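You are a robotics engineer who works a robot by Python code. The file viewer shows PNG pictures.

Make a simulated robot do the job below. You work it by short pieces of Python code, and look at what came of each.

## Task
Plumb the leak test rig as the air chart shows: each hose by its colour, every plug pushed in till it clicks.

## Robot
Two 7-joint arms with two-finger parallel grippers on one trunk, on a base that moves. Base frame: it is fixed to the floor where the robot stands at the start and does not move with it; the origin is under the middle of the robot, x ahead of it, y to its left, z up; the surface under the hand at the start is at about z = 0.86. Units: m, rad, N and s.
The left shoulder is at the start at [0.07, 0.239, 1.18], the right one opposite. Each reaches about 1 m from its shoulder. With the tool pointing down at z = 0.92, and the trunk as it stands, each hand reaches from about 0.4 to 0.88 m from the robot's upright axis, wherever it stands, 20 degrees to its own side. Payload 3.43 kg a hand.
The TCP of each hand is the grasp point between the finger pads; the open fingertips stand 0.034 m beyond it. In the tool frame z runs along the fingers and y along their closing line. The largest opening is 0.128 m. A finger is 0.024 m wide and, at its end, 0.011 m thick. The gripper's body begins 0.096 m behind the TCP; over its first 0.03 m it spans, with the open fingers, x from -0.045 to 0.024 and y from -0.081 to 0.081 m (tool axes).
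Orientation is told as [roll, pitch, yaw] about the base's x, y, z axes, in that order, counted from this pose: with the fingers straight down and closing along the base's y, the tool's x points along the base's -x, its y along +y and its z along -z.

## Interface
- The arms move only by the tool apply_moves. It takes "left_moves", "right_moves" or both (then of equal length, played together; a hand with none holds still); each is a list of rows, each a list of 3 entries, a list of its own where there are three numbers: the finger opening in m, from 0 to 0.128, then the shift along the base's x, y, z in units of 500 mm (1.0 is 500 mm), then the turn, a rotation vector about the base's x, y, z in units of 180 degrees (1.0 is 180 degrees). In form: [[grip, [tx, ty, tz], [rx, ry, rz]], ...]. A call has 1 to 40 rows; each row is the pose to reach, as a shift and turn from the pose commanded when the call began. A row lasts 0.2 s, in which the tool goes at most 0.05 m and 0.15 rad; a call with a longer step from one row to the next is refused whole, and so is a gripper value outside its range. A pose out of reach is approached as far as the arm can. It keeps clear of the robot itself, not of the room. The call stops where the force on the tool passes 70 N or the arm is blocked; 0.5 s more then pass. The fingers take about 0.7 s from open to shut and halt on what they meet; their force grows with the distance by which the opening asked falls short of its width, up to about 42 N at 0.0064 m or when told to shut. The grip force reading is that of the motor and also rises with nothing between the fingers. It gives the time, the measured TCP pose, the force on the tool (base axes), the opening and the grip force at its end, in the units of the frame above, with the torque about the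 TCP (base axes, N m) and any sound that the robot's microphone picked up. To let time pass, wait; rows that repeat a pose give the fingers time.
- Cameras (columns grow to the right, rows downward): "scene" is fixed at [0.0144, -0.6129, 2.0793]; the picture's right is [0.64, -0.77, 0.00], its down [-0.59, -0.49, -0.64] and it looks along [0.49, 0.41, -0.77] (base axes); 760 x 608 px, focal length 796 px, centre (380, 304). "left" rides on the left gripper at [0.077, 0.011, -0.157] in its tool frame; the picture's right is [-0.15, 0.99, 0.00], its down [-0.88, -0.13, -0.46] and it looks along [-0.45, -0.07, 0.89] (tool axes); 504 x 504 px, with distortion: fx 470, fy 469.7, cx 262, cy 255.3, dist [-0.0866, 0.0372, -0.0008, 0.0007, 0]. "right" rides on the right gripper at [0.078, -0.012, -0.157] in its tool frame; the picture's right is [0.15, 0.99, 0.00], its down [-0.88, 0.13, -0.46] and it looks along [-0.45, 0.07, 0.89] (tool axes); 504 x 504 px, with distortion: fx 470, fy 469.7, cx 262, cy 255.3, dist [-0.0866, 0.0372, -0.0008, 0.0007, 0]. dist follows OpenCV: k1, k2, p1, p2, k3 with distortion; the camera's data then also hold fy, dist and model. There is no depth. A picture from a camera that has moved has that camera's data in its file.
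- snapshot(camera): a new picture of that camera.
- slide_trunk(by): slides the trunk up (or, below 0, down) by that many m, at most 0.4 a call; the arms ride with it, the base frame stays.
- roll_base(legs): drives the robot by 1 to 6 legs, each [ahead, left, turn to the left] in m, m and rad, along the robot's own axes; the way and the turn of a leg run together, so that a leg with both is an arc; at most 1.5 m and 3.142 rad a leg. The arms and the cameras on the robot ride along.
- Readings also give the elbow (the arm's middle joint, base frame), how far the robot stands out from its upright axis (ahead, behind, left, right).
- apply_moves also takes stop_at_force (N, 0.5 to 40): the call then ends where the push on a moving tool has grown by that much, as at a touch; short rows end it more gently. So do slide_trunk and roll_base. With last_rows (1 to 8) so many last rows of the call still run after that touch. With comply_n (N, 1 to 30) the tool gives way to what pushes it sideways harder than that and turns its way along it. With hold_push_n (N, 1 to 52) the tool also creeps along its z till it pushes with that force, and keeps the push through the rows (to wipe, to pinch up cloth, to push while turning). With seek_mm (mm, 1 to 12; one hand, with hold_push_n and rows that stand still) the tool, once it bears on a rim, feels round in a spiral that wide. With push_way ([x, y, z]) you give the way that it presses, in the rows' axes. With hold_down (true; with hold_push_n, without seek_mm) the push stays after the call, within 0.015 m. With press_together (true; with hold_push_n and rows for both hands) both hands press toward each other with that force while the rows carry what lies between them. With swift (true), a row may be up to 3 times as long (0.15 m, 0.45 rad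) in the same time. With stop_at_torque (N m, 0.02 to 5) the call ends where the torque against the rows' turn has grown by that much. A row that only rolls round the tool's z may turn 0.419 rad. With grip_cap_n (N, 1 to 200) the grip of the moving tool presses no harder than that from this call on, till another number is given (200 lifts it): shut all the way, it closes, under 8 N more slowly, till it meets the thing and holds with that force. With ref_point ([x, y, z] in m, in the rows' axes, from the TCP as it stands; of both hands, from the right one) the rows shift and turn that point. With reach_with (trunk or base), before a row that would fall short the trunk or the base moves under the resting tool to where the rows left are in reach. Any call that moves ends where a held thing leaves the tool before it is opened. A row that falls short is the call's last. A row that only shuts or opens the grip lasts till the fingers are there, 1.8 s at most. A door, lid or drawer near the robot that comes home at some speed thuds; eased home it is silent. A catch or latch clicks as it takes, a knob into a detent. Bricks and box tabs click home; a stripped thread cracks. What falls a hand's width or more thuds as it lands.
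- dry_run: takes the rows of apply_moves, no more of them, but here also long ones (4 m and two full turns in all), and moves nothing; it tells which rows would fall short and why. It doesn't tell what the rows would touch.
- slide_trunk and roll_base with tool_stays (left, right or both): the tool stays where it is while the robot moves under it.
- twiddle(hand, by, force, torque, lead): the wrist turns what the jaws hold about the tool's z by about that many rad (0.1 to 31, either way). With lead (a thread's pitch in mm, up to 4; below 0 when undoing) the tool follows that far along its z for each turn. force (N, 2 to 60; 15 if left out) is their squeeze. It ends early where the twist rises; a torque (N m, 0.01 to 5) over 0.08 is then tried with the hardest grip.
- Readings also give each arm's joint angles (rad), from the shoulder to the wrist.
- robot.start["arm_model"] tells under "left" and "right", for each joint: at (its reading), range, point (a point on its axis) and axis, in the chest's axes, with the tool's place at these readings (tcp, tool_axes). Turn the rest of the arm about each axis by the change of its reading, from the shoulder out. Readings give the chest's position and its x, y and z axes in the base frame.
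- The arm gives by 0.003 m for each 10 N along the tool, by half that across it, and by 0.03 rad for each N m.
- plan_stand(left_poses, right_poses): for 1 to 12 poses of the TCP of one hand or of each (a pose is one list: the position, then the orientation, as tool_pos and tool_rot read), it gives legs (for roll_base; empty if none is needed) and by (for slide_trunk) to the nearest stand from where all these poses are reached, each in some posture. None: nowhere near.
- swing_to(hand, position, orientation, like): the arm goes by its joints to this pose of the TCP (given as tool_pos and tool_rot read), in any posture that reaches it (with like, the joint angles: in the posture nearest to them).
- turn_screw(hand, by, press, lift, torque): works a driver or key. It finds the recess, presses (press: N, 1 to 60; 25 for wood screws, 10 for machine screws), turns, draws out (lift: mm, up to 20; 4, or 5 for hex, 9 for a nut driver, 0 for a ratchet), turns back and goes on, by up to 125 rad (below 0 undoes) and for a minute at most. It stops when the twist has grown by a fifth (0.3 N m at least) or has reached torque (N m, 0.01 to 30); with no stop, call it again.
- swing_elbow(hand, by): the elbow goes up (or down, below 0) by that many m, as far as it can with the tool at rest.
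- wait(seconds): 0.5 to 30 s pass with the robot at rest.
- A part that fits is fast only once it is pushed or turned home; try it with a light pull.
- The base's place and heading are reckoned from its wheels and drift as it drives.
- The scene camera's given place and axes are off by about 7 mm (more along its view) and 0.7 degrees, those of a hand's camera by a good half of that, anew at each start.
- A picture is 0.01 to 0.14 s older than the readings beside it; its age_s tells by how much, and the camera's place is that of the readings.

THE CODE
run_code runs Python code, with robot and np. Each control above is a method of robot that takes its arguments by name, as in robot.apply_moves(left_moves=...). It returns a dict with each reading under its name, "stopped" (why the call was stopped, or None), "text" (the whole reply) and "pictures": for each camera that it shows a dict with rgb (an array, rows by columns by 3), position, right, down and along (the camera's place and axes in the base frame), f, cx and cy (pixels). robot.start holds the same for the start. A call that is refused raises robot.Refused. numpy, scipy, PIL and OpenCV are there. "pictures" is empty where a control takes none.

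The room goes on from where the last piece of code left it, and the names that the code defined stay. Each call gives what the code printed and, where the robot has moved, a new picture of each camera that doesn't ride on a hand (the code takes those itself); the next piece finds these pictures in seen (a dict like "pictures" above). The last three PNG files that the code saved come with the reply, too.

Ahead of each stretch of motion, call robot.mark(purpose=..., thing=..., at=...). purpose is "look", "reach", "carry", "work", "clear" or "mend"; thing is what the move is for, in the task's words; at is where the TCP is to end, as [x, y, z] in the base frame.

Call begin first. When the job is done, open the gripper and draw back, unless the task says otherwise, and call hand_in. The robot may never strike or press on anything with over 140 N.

Request:
begin()

```text
The code runs in /workdir/runs/start0.
time: 0.0
left_tool_pos: [0.6367, 0.1982, 1.1703]
left_tool_rot: [0.0, -0.001, 0.003]
left_ft_force: [0.6, -0.4, 0.1]
left_ft_torque: [-0.02, 0.0, -0.01]
left_grip_width: 0.1278
left_finger_force: 0.0
left_joint angles: [1.934, 0.579, -1.531, 1.501, 1.862, -1.824, 0.967]
left_elbow: [0.4237, 0.4472, 1.3146]
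right_tool_pos: [0.4459, -0.2724, 1.1675]
right_tool_rot: [0.001, 0.001, -0.003]
right_ft_force: [0.4, 0.2, -0.6]
right_ft_torque: [0.0, -0.03, -0.01]
right_grip_width: 0.1278
right_finger_force: 0.1
right_joint angles: [1.765, 0.904, -1.105, 2.131, -1.108, 2.009, -1.78]
right_elbow: [0.348, -0.5593, 1.2506]
trunk travel left (down, up): [-0.66, 0.28]
robot x, y, heading: [0.0007, 0.0008, -0.005]
stands out: [0.691, 0.299, 0.521, 0.639]
chest position: [0.0056, -0.0014, 1.181]
chest axes: [[1.0, 0.0, -0.0041], [0.0, 1.0, 0.0004], [0.0041, -0.0004, 1.0]]
at 0 s; pictures: scene
```

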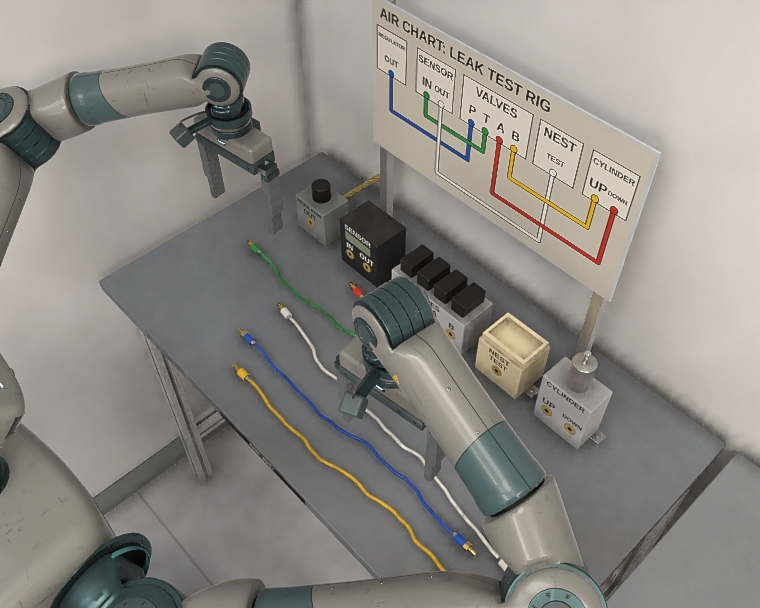

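```python
import cv2, pickle
from PIL import Image
print(robot.start.keys())
print(robot.start['arm_model'])
P={}
for c in ['scene','left','right']:
    r=robot.snapshot(camera=c)
    p=r['pictures'][c]; P[c]=p
    print({k:v for k,v in p.items() if k!='rgb'})
    im=Image.fromarray(p['rgb'])
    im=im.resize((im.width*2,im.height*2),Image.LANCZOS)
    im.save(f'{c}0.png')
print(r['text'])
```

```text
dict_keys(['stopped', 'text', 'time', 'left_tool_pos', 'left_tool_rot', 'left_ft_force', 'left_ft_torque', 'left_grip_width', 'left_finger_force', 'left_joint angles', 'left_elbow', 'right_tool_pos', 'right_tool_rot', 'right_ft_force', 'right_ft_torque', 'right_grip_width', 'right_finger_force', 'right_joint angles', 'right_elbow', 'trunk travel left (down, up)', 'robot x, y, heading', 'stands out', 'chest position', 'chest axes', 'pictures', 'arm_model'])
{'left': {'at': [1.93382, 0.5798, -1.53065, 1.50168, 1.86192, -1.82352, 0.96656], 'range': [[-1.15192, 2.96706], [-0.40143, 2.56563], [-2.56563, 2.56563], [0.03491, 2.51327], [-2.86234, 2.86234], [-2.00713, 2.00713], [-3.00197, 3.00197]], 'point': [[0.0652, 0.1638, 0.0006], [0.0652, 0.24, 0.0005], [0.1655, 0.3104, 0.0391], [0.4159, 0.4474, 0.1367], [0.4993, 0.3814, 0.1734], [0.625, 0.1992, 0.2316], [0.6255, 0.1992, 0.1766]], 'axis': [[0.0, -1.0, 0.0004], [-0.359, 0.0004, 0.9333], [-0.7808, -0.5479, -0.3001], [0.3792, -0.0339, -0.9247], [-0.5492, 0.796, -0.2544], [-0.8222, -0.5691, -0.006], [-0.0075, 0.0004, 1.0]], 'slides': [False, False, False, False, False, False, False], 'tcp': [0.6268, 0.1991, -0.0044], 'tool_axes': [[-1.0, -0.0012, -0.0075], [-0.0012, 1.0, -0.0004], [0.0075, -0.0004, -1.0]]}, 'right': {'at': [1.76383, 0.9046, -1.1041, 2.13175, -1.10794, 2.00887, -1.78093], 'range': [[-1.15192, 2.96706], [-0.40143, 2.56563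], [-2.56563, 2.56563], [0.03491, 2.51327], [-2.86234, 2.86234], [-2.00713, 2.00713], [-3.00197, 3.00197]], 'point': [[0.0652, -0.1628, 0.0007], [0.0652, -0.2389, 0.0007], [0.143, -0.34, 0.0163], [0.3444, -0.5577, 0.0716], [0.3916, -0.4744, 0.1308], [0.4341, -0.2717, 0.2281], [0.4345, -0.2717, 0.1731]], 'axis': [[0.0, -1.0, 0.0004], [0.1958, -0.0004, -0.9806], [0.606, -0.7862, 0.1213], [-0.5218, -0.2777, 0.8066], [0.186, 0.8858, 0.4253], [-0.9779, 0.2088, -0.0072], [0.0072, -0.0004, -1.0]], 'slides': [False, False, False, False, False, False, False], 'tcp': [0.4359, -0.2718, -0.0078], 'tool_axes': [[-1.0, 0.0002, -0.0072], [0.0002, 1.0, -0.0004], [0.0072, -0.0004, -1.0]]}}
{'position': array([ 0.0144, -0.6129,  2.0793]), 'right': array([ 0.6391, -0.7691,  0.    ]), 'down': array([-0.589 , -0.4894, -0.6431]), 'along': array([ 0.4946,  0.411 , -0.7658]), 'f': 795.5, 'cx': 380.0, 'cy': 304.0, 'age_s': 0.019}
{'position': array([0.5599, 0.2088, 1.3266]), 'right': array([1.446e-01, 9.895e-01, 1.000e-04]), 'down': array([ 0.8803, -0.1288,  0.4567]), 'along': array([ 0.4519, -0.066 , -0.8897]), 'f': 470.0, 'cx': 262.0, 'cy': 255.3, 'fy': 469.7, 'dist': array([-0.0866,  0.0372, -0.0008,  0.0007,  0.    ]), 'model': 'radial', 'age_s': 0.043}
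{'position': array([ 0.3668, -0.2851,  1.3246]), 'right': array([-0.1463,  0.9893, -0.0012]), 'down': array([0.8801, 0.1307, 0.4564]), 'along': array([ 0.4517,  0.0658, -0.8898]), 'f': 470.0, 'cx': 262.0, 'cy': 255.3, 'fy': 469.7, 'dist': array([-0.0866,  0.0372, -0.0008,  0.0007,  0.    ]), 'model': 'radial', 'age_s': 0.026}
taken
at 0 s; pictures: scene0.png, left0.png, right0.png
```

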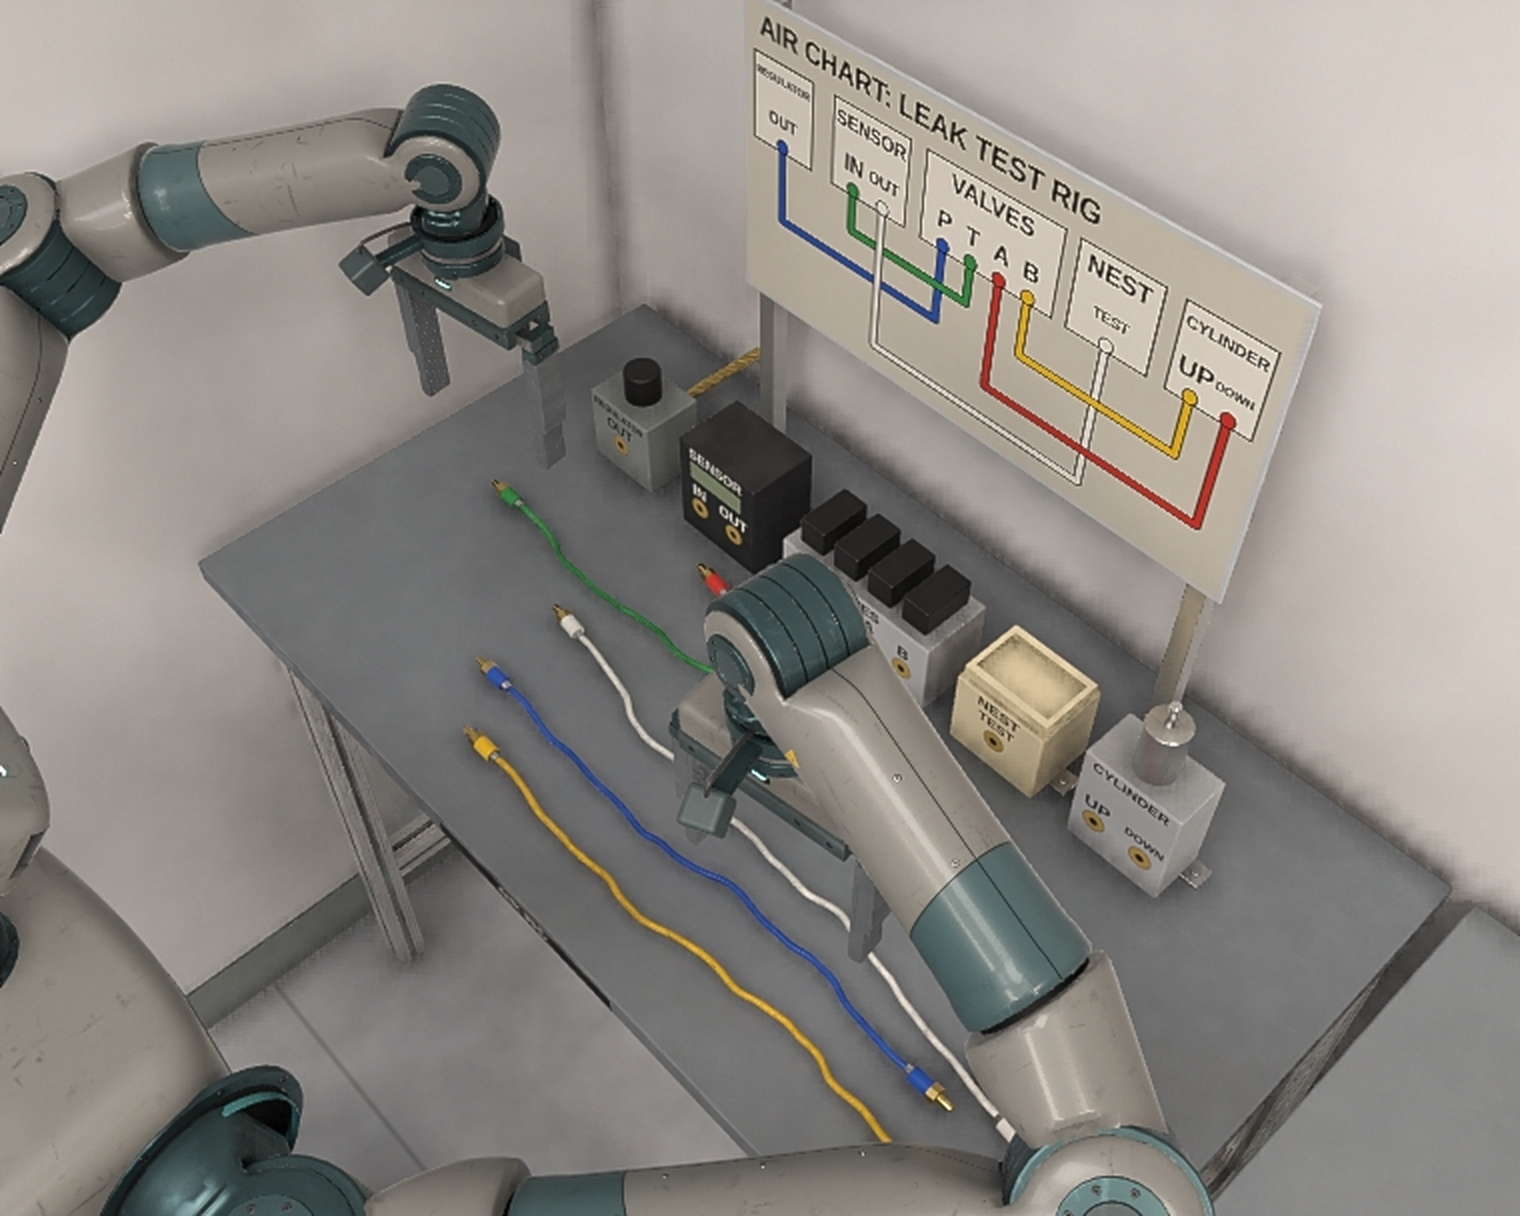

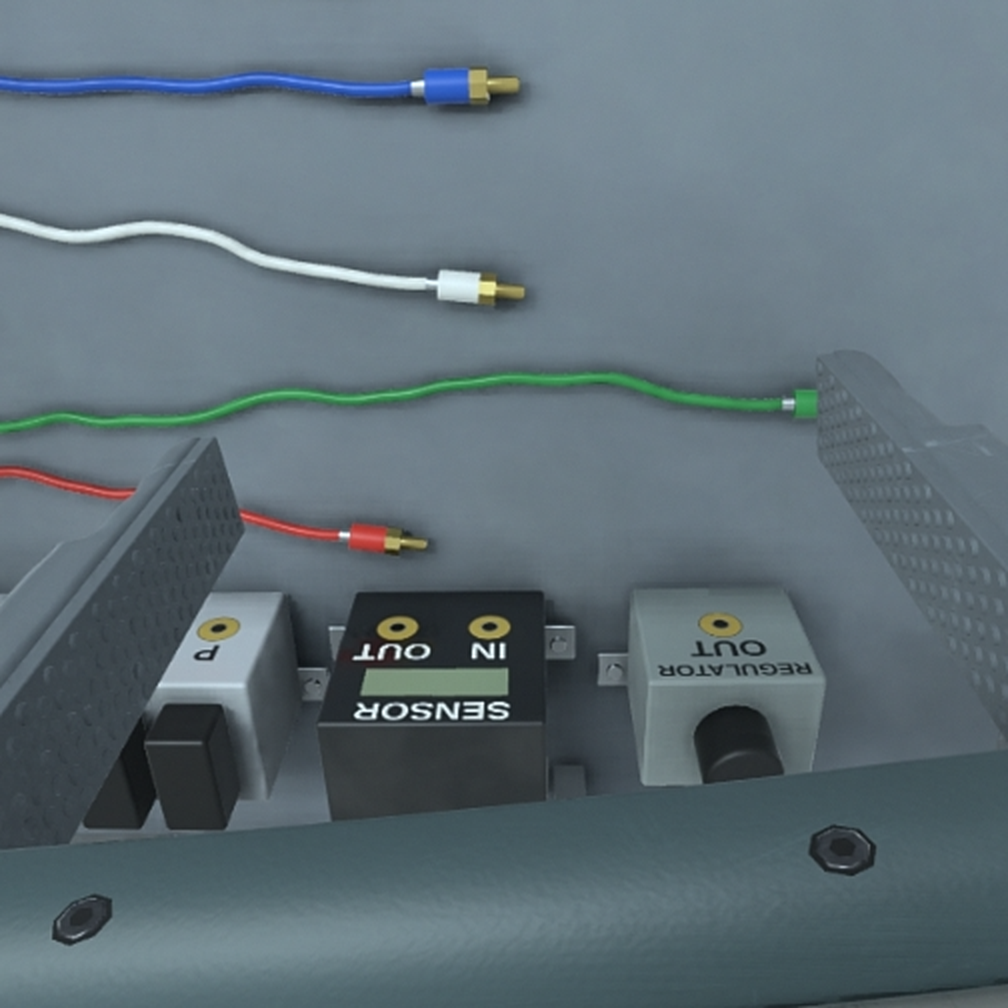

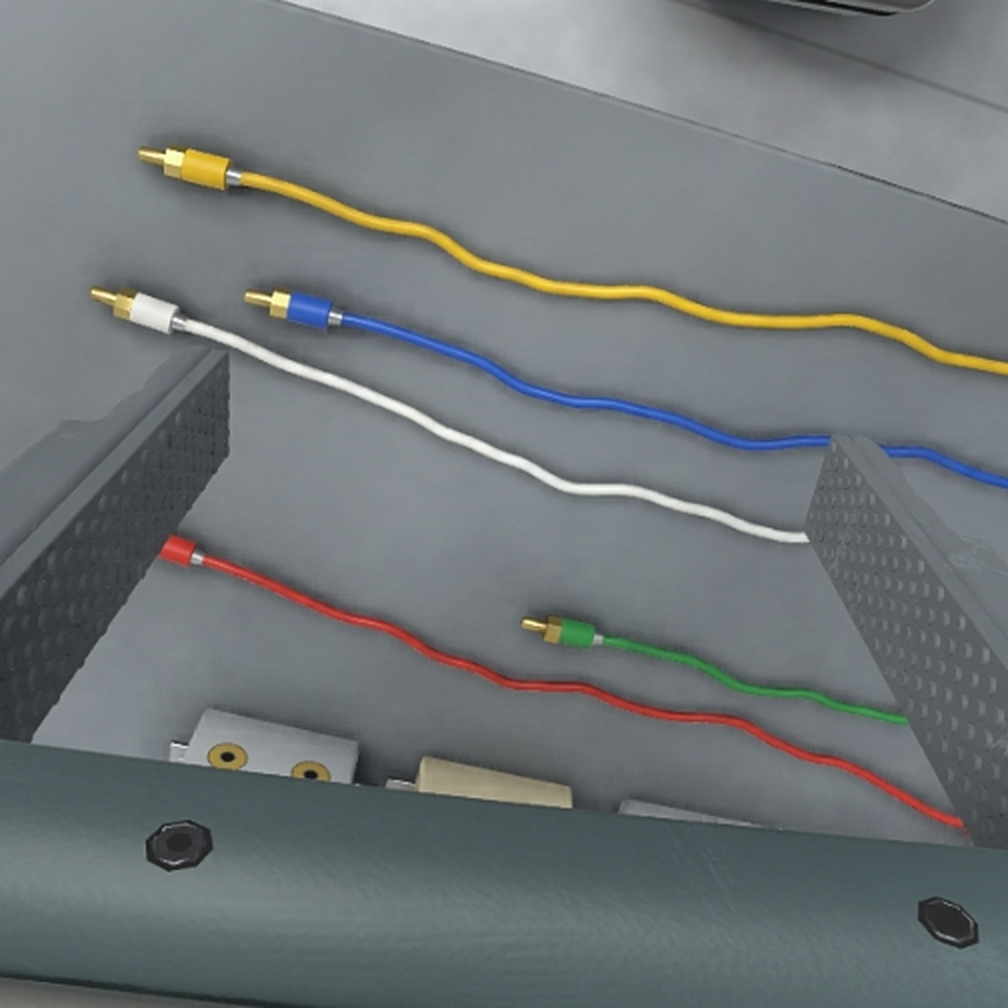

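```python
from scipy.spatial.transform import Rotation as Rot
from scipy.optimize import least_squares
np.set_printoptions(precision=4,suppress=True,linewidth=160)
def Rc(p):
    R=np.array([p['right'],p['down'],p['along']]).T
    u,s,vt=np.linalg.svd(R); return u@vt
def Kof(p): return np.array([[p['f'],0,p['cx']],[0,p.get('fy',p['f']),p['cy']],[0,0,1.]])
def ray(p,uv):
    d=np.array(p.get('dist',np.zeros(5)),float)
    x=cv2.undistortPoints(np.array([[uv]],float),Kof(p),d)[0,0]
    v=Rc(p)@np.array([x[0],x[1],1.]); return np.array(p['position'],float),v/np.linalg.norm(v)
def onz(p,uv,z):
    o,v=ray(p,uv); return o+v*(z-o[2])/v[2]
def proj(p,X):
    X=np.atleast_2d(np.array(X,float)); Xc=(X-p['position'])@Rc(p)
    d=np.array(p.get('dist',np.zeros(5)),float)
    return cv2.projectPoints(Xc,np.zeros(3),np.zeros(3),Kof(p),d)[0][:,0]
def tri(obs):
    A=np.zeros((3,3));b=np.zeros(3);rs=[]
    for p,uv in obs:
        o,v=ray(p,uv);M=np.eye(3)-np.outer(v,v);A+=M;b+=M@o;rs.append((o,M))
    X=np.linalg.solve(A,b); return X,[round(float(np.linalg.norm(M@(X-o))),4) for o,M in rs]
def crop(p,box,s,name,grid=None):
    im=Image.fromarray(p['rgb']).crop(box); im=im.resize((im.width*s,im.height*s),Image.BICUBIC); im.save(name); return im
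h=lambda u,v:((u+.5)/2-.5,(v+.5)/2-.5)
S,L,R_=P['scene'],P['left'],P['right']
for n,a,b in [('reg',(621,444),(718,624)),('sin',(700,508),(489,627)),('sout',(733,534),(397,627.5)),('blueL',(494,674),(447,87)),('whiteL',(570,626),(458,287)),('redL',(715,584),(368,538))]:
    print(n,tri([(S,h(*a)),(L,h(*b))]))
for n,a,b in [('up',(1093,821),(310,773)),('down',(1139,857),(227,757)),('blueR',(922,1081),(310,311))]:
    print(n,tri([(S,h(*a)),(R_,h(*b))]))
for n,p,pts in [('blueL',L,[(519,85),(489,86),(469,86),(426,87),(411,88)]),('whiteL',L,[(524,292),(495,290),(480,289),(438,286),(425,285)]),('redL',L,[(428,544),(402,542),(386,540),(350,537),(339,535)]),('greenL',L,[(795,404),(783,404)]),
 ('yelR',R_,[(139,154),(166,160),(184,164),(228,175),(242,178)]),('whiteR',R_,[(92,294),(117,301),(133,306),(176,319),(188,324)]),('blueR',R_,[(245,296),(271,302),(289,306),(331,316),(343,319)]),('greenR',R_,[(522,624),(546,628),(561,631),(593,637),(604,640)]),('redR',R_,[(192,555),(203,559)])]:
    print(n,[onz(p,h(*q),0.87) for q in pts])
crop(S,(280,160,620,460),4,'a.png');crop(S,(360,0,680,310),4,'b.png')
```

```text
reg (array([0.8489, 0.2696, 0.9137]), [0.0016, 0.0016])
sin (array([0.8368, 0.149 , 0.9076]), [0.0019, 0.0019])
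sout (array([0.8307, 0.1   , 0.9073]), [0.0016, 0.0016])
blueL (array([0.5705, 0.1743, 0.8759]), [0.0047, 0.0047])
whiteL (array([0.6605, 0.1626, 0.8739]), [0.004, 0.004])
redL (array([0.79  , 0.0887, 0.8761]), [0.0025, 0.0025])
up (array([ 0.7772, -0.356 ,  0.8983]), [0.0008, 0.0008])
down (array([ 0.771 , -0.4058,  0.8995]), [0.0011, 0.0011])
blueR (array([ 0.5052, -0.3741,  0.8605]), [0.0009, 0.0009])
blueL [array([0.5787, 0.2035, 0.87  ]), array([0.5772, 0.1901, 0.87  ]), array([0.5758, 0.1813, 0.87  ]), array([0.5734, 0.1621, 0.87  ]), array([0.5727, 0.1553, 0.87  ])]
whiteL [array([0.6724, 0.1921, 0.87  ]), array([0.6694, 0.1782, 0.87  ]), array([0.6678, 0.1711, 0.87  ]), array([0.6633, 0.151 , 0.87  ]), array([0.6619, 0.1448, 0.87  ])]
redL [array([0.8044, 0.1188, 0.87  ]), array([0.8011, 0.1047, 0.87  ]), array([0.7986, 0.0961, 0.87  ]), array([0.7938, 0.0766, 0.87  ]), array([0.7917, 0.0708, 0.87  ])]
greenL [array([0.7503, 0.323 , 0.87  ]), array([0.7494, 0.3168, 0.87  ])]
yelR [array([ 0.4394, -0.456 ,  0.87  ]), array([ 0.4405, -0.4434,  0.87  ]), array([ 0.4412, -0.4349,  0.87  ]), array([ 0.4435, -0.4142,  0.87  ]), array([ 0.444 , -0.4076,  0.87  ])]
whiteR [array([ 0.5095, -0.4814,  0.87  ]), array([ 0.5113, -0.4689,  0.87  ]), array([ 0.5128, -0.4609,  0.87  ]), array([ 0.5166, -0.4393,  0.87  ]), array([ 0.5183, -0.4333,  0.87  ])]
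blueR [array([ 0.5001, -0.4049,  0.87  ]), array([ 0.5014, -0.392 ,  0.87  ]), array([ 0.5022, -0.383 ,  0.87  ]), array([ 0.5043, -0.3621,  0.87  ]), array([ 0.505, -0.356,  0.87 ])]
greenR [array([ 0.6707, -0.2422,  0.87  ]), array([ 0.6714, -0.228 ,  0.87  ]), array([ 0.6722, -0.219 ,  0.87  ]), array([ 0.6736, -0.1998,  0.87  ]), array([ 0.6748, -0.193 ,  0.87  ])]
redR [array([ 0.6527, -0.4329,  0.87  ]), array([ 0.6544, -0.4266,  0.87  ])]
at 0 s; pictures: a.png, b.png
```

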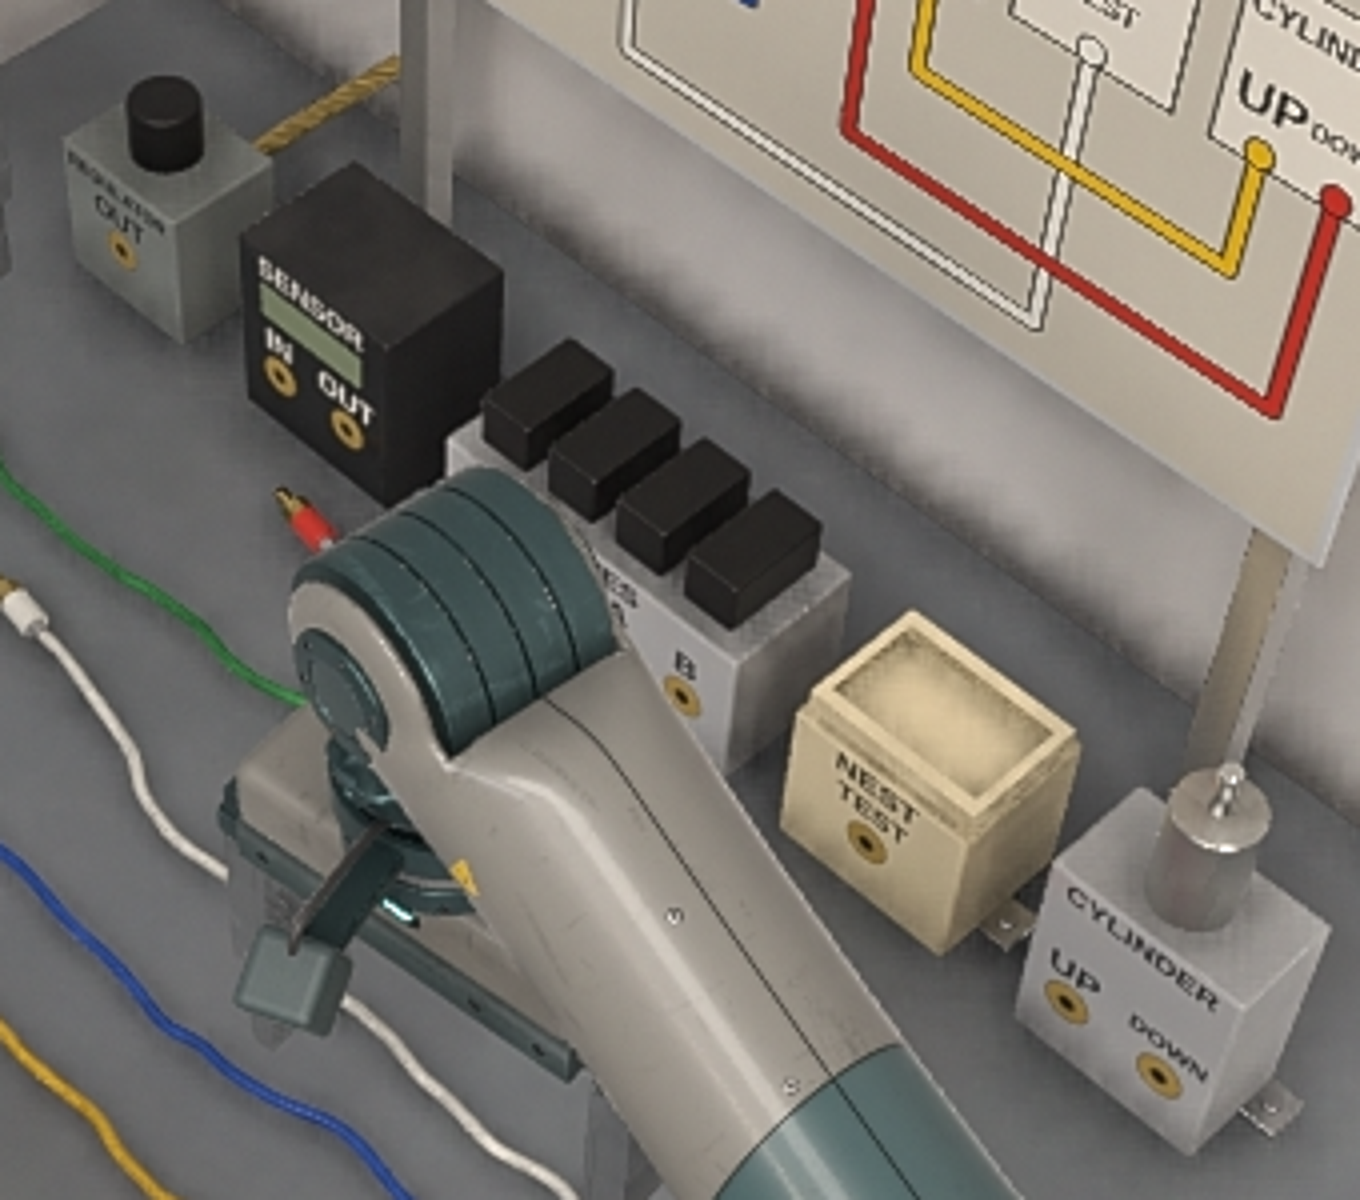

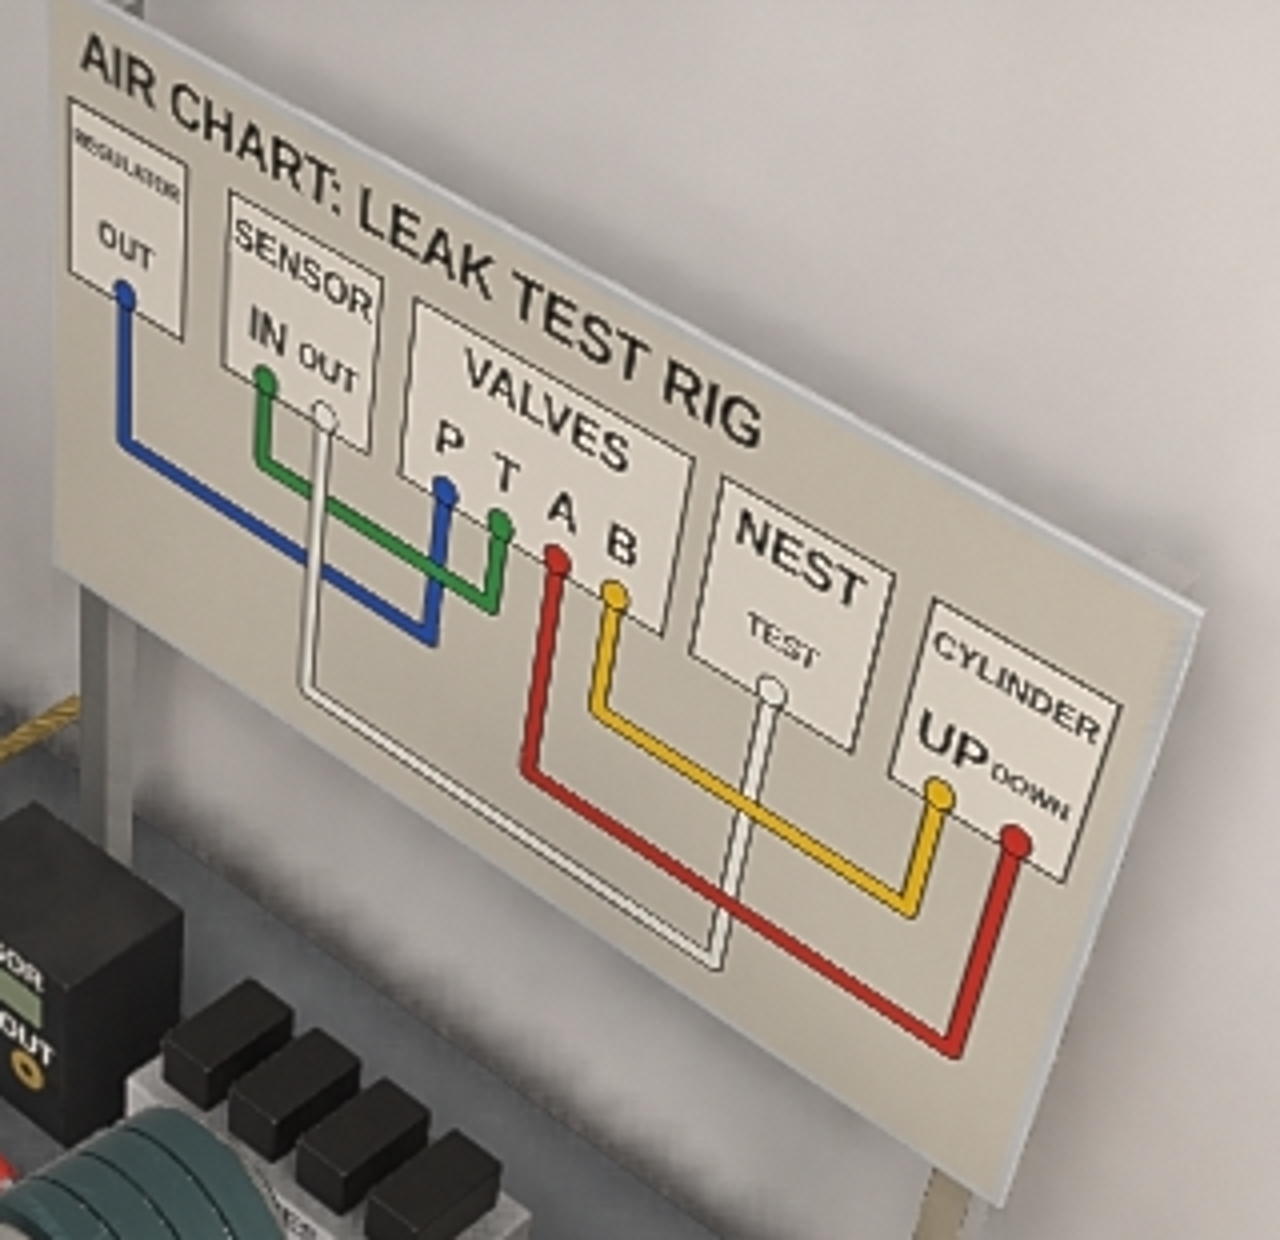

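```python
def snap(c,n=6):
    ims=[]
    for i in range(n):
        p=robot.snapshot(camera=c)['pictures'][c]; ims.append(p['rgb'].astype(float))
    p=dict(p); p['rgb']=np.clip(np.mean(ims,0)+.5,0,255).astype(np.uint8); p['sd']=float(np.std(ims,0).mean()); return p
S=snap('scene');L=snap('left');R_=snap('right');print(S['sd'],L['sd'],R_['sd'],L['position'],R_['position'])
from PIL import ImageDraw
def crop(p,box,s,name=None,step=20,pts=None,gain=1):
    im=Image.fromarray(np.clip(p['rgb']*float(gain),0,255).astype(np.uint8)).crop(box); im=im.resize((im.width*s,im.height*s),Image.BICUBIC)
    d=ImageDraw.Draw(im)
    for u in range((box[0]//step+1)*step,box[2],step):
        x=(u-box[0]+.5)*s; d.line([x,0,x,8],fill='yellow'); d.text((x+2,8),str(u),fill='yellow')
    for v in range((box[1]//step+1)*step,box[3],step):
        y=(v-box[1]+.5)*s; d.line([0,y,8,y],fill='yellow'); d.text((10,y-5),str(v),fill='yellow')
    if pts is not None:
        for u,v in pts:
            x=(u-box[0]+.5)*s-.5;y=(v-box[1]+.5)*s-.5
            d.line([x-4,y,x+4,y],fill='magenta');d.line([x,y-4,x,y+4],fill='magenta')
    if name: im.save(name)
    return im
crop(S,(285,165,445,315),8,'a.png',gain=1.5);crop(L,(60,245,430,425),4,'b.png',gain=1.3);crop(S,(160,70,300,240),7,'c.png',gain=1.2)
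```

```text
0.6885678387749408 2.9371037849656254 8.780267444592976 [0.5599 0.2088 1.3266] [ 0.3668 -0.2851  1.3246]
at 0 s; pictures: a.png, b.png, c.png
```

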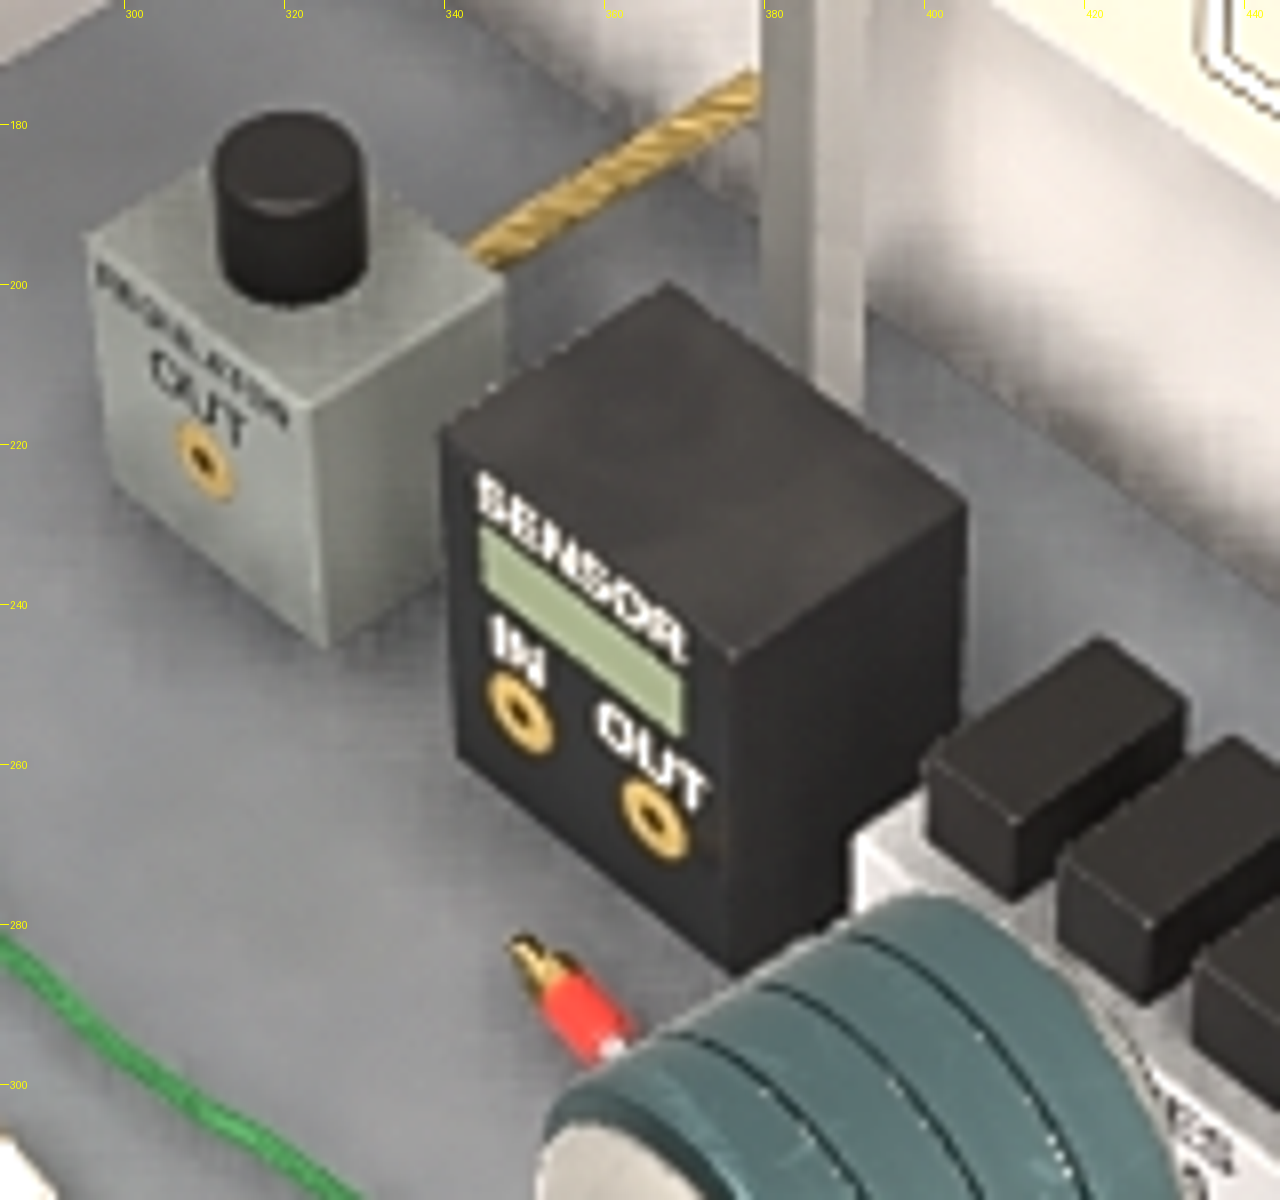

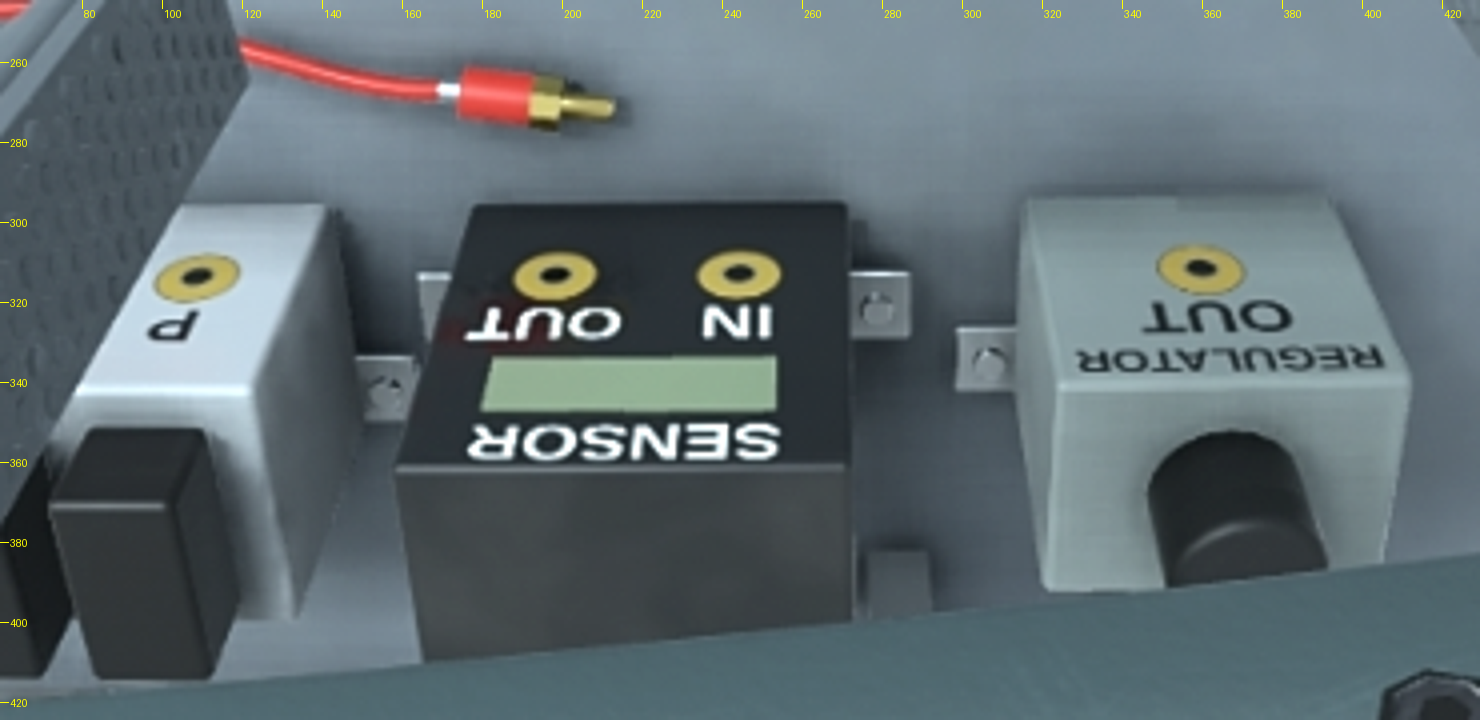

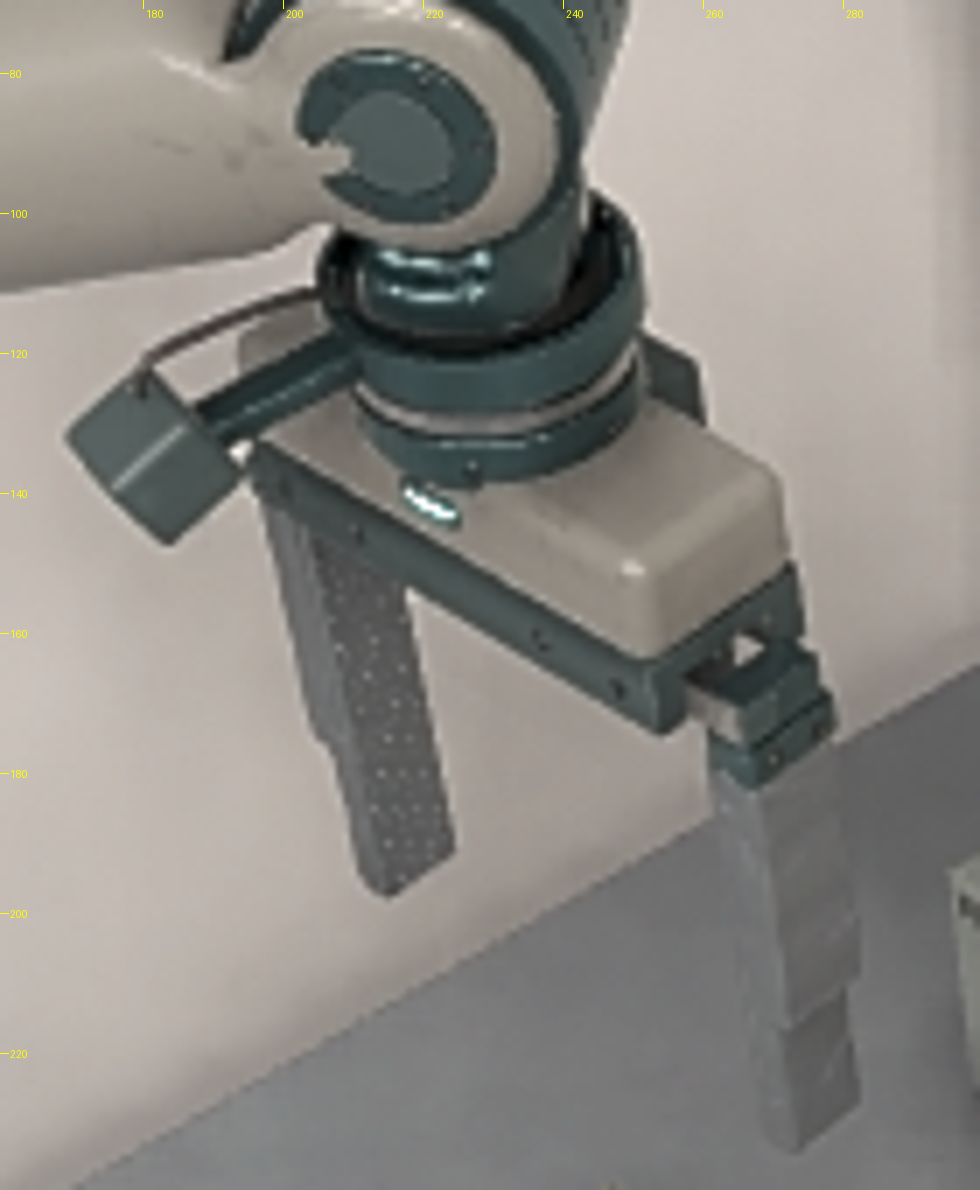

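```python
def cp(box,s,x,y): return (box[0]+(x+.5)/s-.5, box[1]+(y+.5)/s-.5)
def ring(p,uv,r,up=6,dbg=False):
    u,v=int(round(uv[0])),int(round(uv[1])); r=int(r)
    u0,v0=max(u-r,0),max(v-r,0)
    a=p['rgb'][v0:v+r+1,u0:u+r+1].astype(np.float32)
    y=(a[...,0]+a[...,1])/2-a[...,2]
    Y=cv2.resize(y,None,fx=up,fy=up,interpolation=cv2.INTER_CUBIC)
    bg=np.median(np.r_[y[0],y[-1],y[:,0],y[:,-1]]); hi=np.percentile(Y,97)
    m=(Y>(bg+hi)/2).astype(np.uint8)
    cs,_=cv2.findContours(m,cv2.RETR_EXTERNAL,cv2.CHAIN_APPROX_NONE)
    c=max(cs,key=cv2.contourArea); (x,y_),(A,B),ang=cv2.fitEllipse(c)
    return (u0+(x+.5)/up-.5,v0+(y_+.5)/up-.5),(A/up,B/up,ang)
obs0=[]
for cam,p,n,uv,r in [('S',S,'reg',(310,222),8),('S',S,'in',(349.5,253.5),8),('S',S,'out',(366,266.5),8),('S',S,'B',(450,333.5),9),('S',S,'nest',(496,370),9),('S',S,'up',(546,410),10),('S',S,'down',(569,428),10),
  ('L',L,'reg',(359,311.5),16),('L',L,'in',(244,313),16),('L',L,'out',(198,313),16),('L',L,'P',(108.5,314),16),('R',R_,'down',(113,378),14)]:
    c,e=ring(p,uv,r); print(cam,n,np.round(c,2),np.round(e,1)); obs0.append((cam,n,c))
crop(R_,(60,330,420,430),4,'a.png');crop(S,(460,295,620,455),7,'b.png');crop(R_,(30,55,200,185),7,'c.png')
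```

```text
S reg [310.09 222.03] [  5.   10.8 148.3]
S in [349.64 253.52] [  5.8  11.2 146.9]
S out [366.32 266.77] [  5.9  11.3 145.7]
S B [450.06 333.59] [  6.1  11.8 141.5]
S nest [496.25 370.11] [  6.3  12.7 138.8]
S up [546.29 410.1 ] [  6.6  13.1 136.3]
S down [569.32 428.47] [  6.8  13.3 135.3]
L reg [359.76 312.02] [11.4 20.8 96.9]
L in [244.35 313.32] [11.6 20.5 87.6]
L out [198.29 313.83] [11.8 20.3 83.4]
L P [108.81 314.13] [10.6 20.7 78. ]
R down [113.26 378.  ] [12.5 19.2 94.3]
at 0 s; pictures: a.png, b.png, c.png
```

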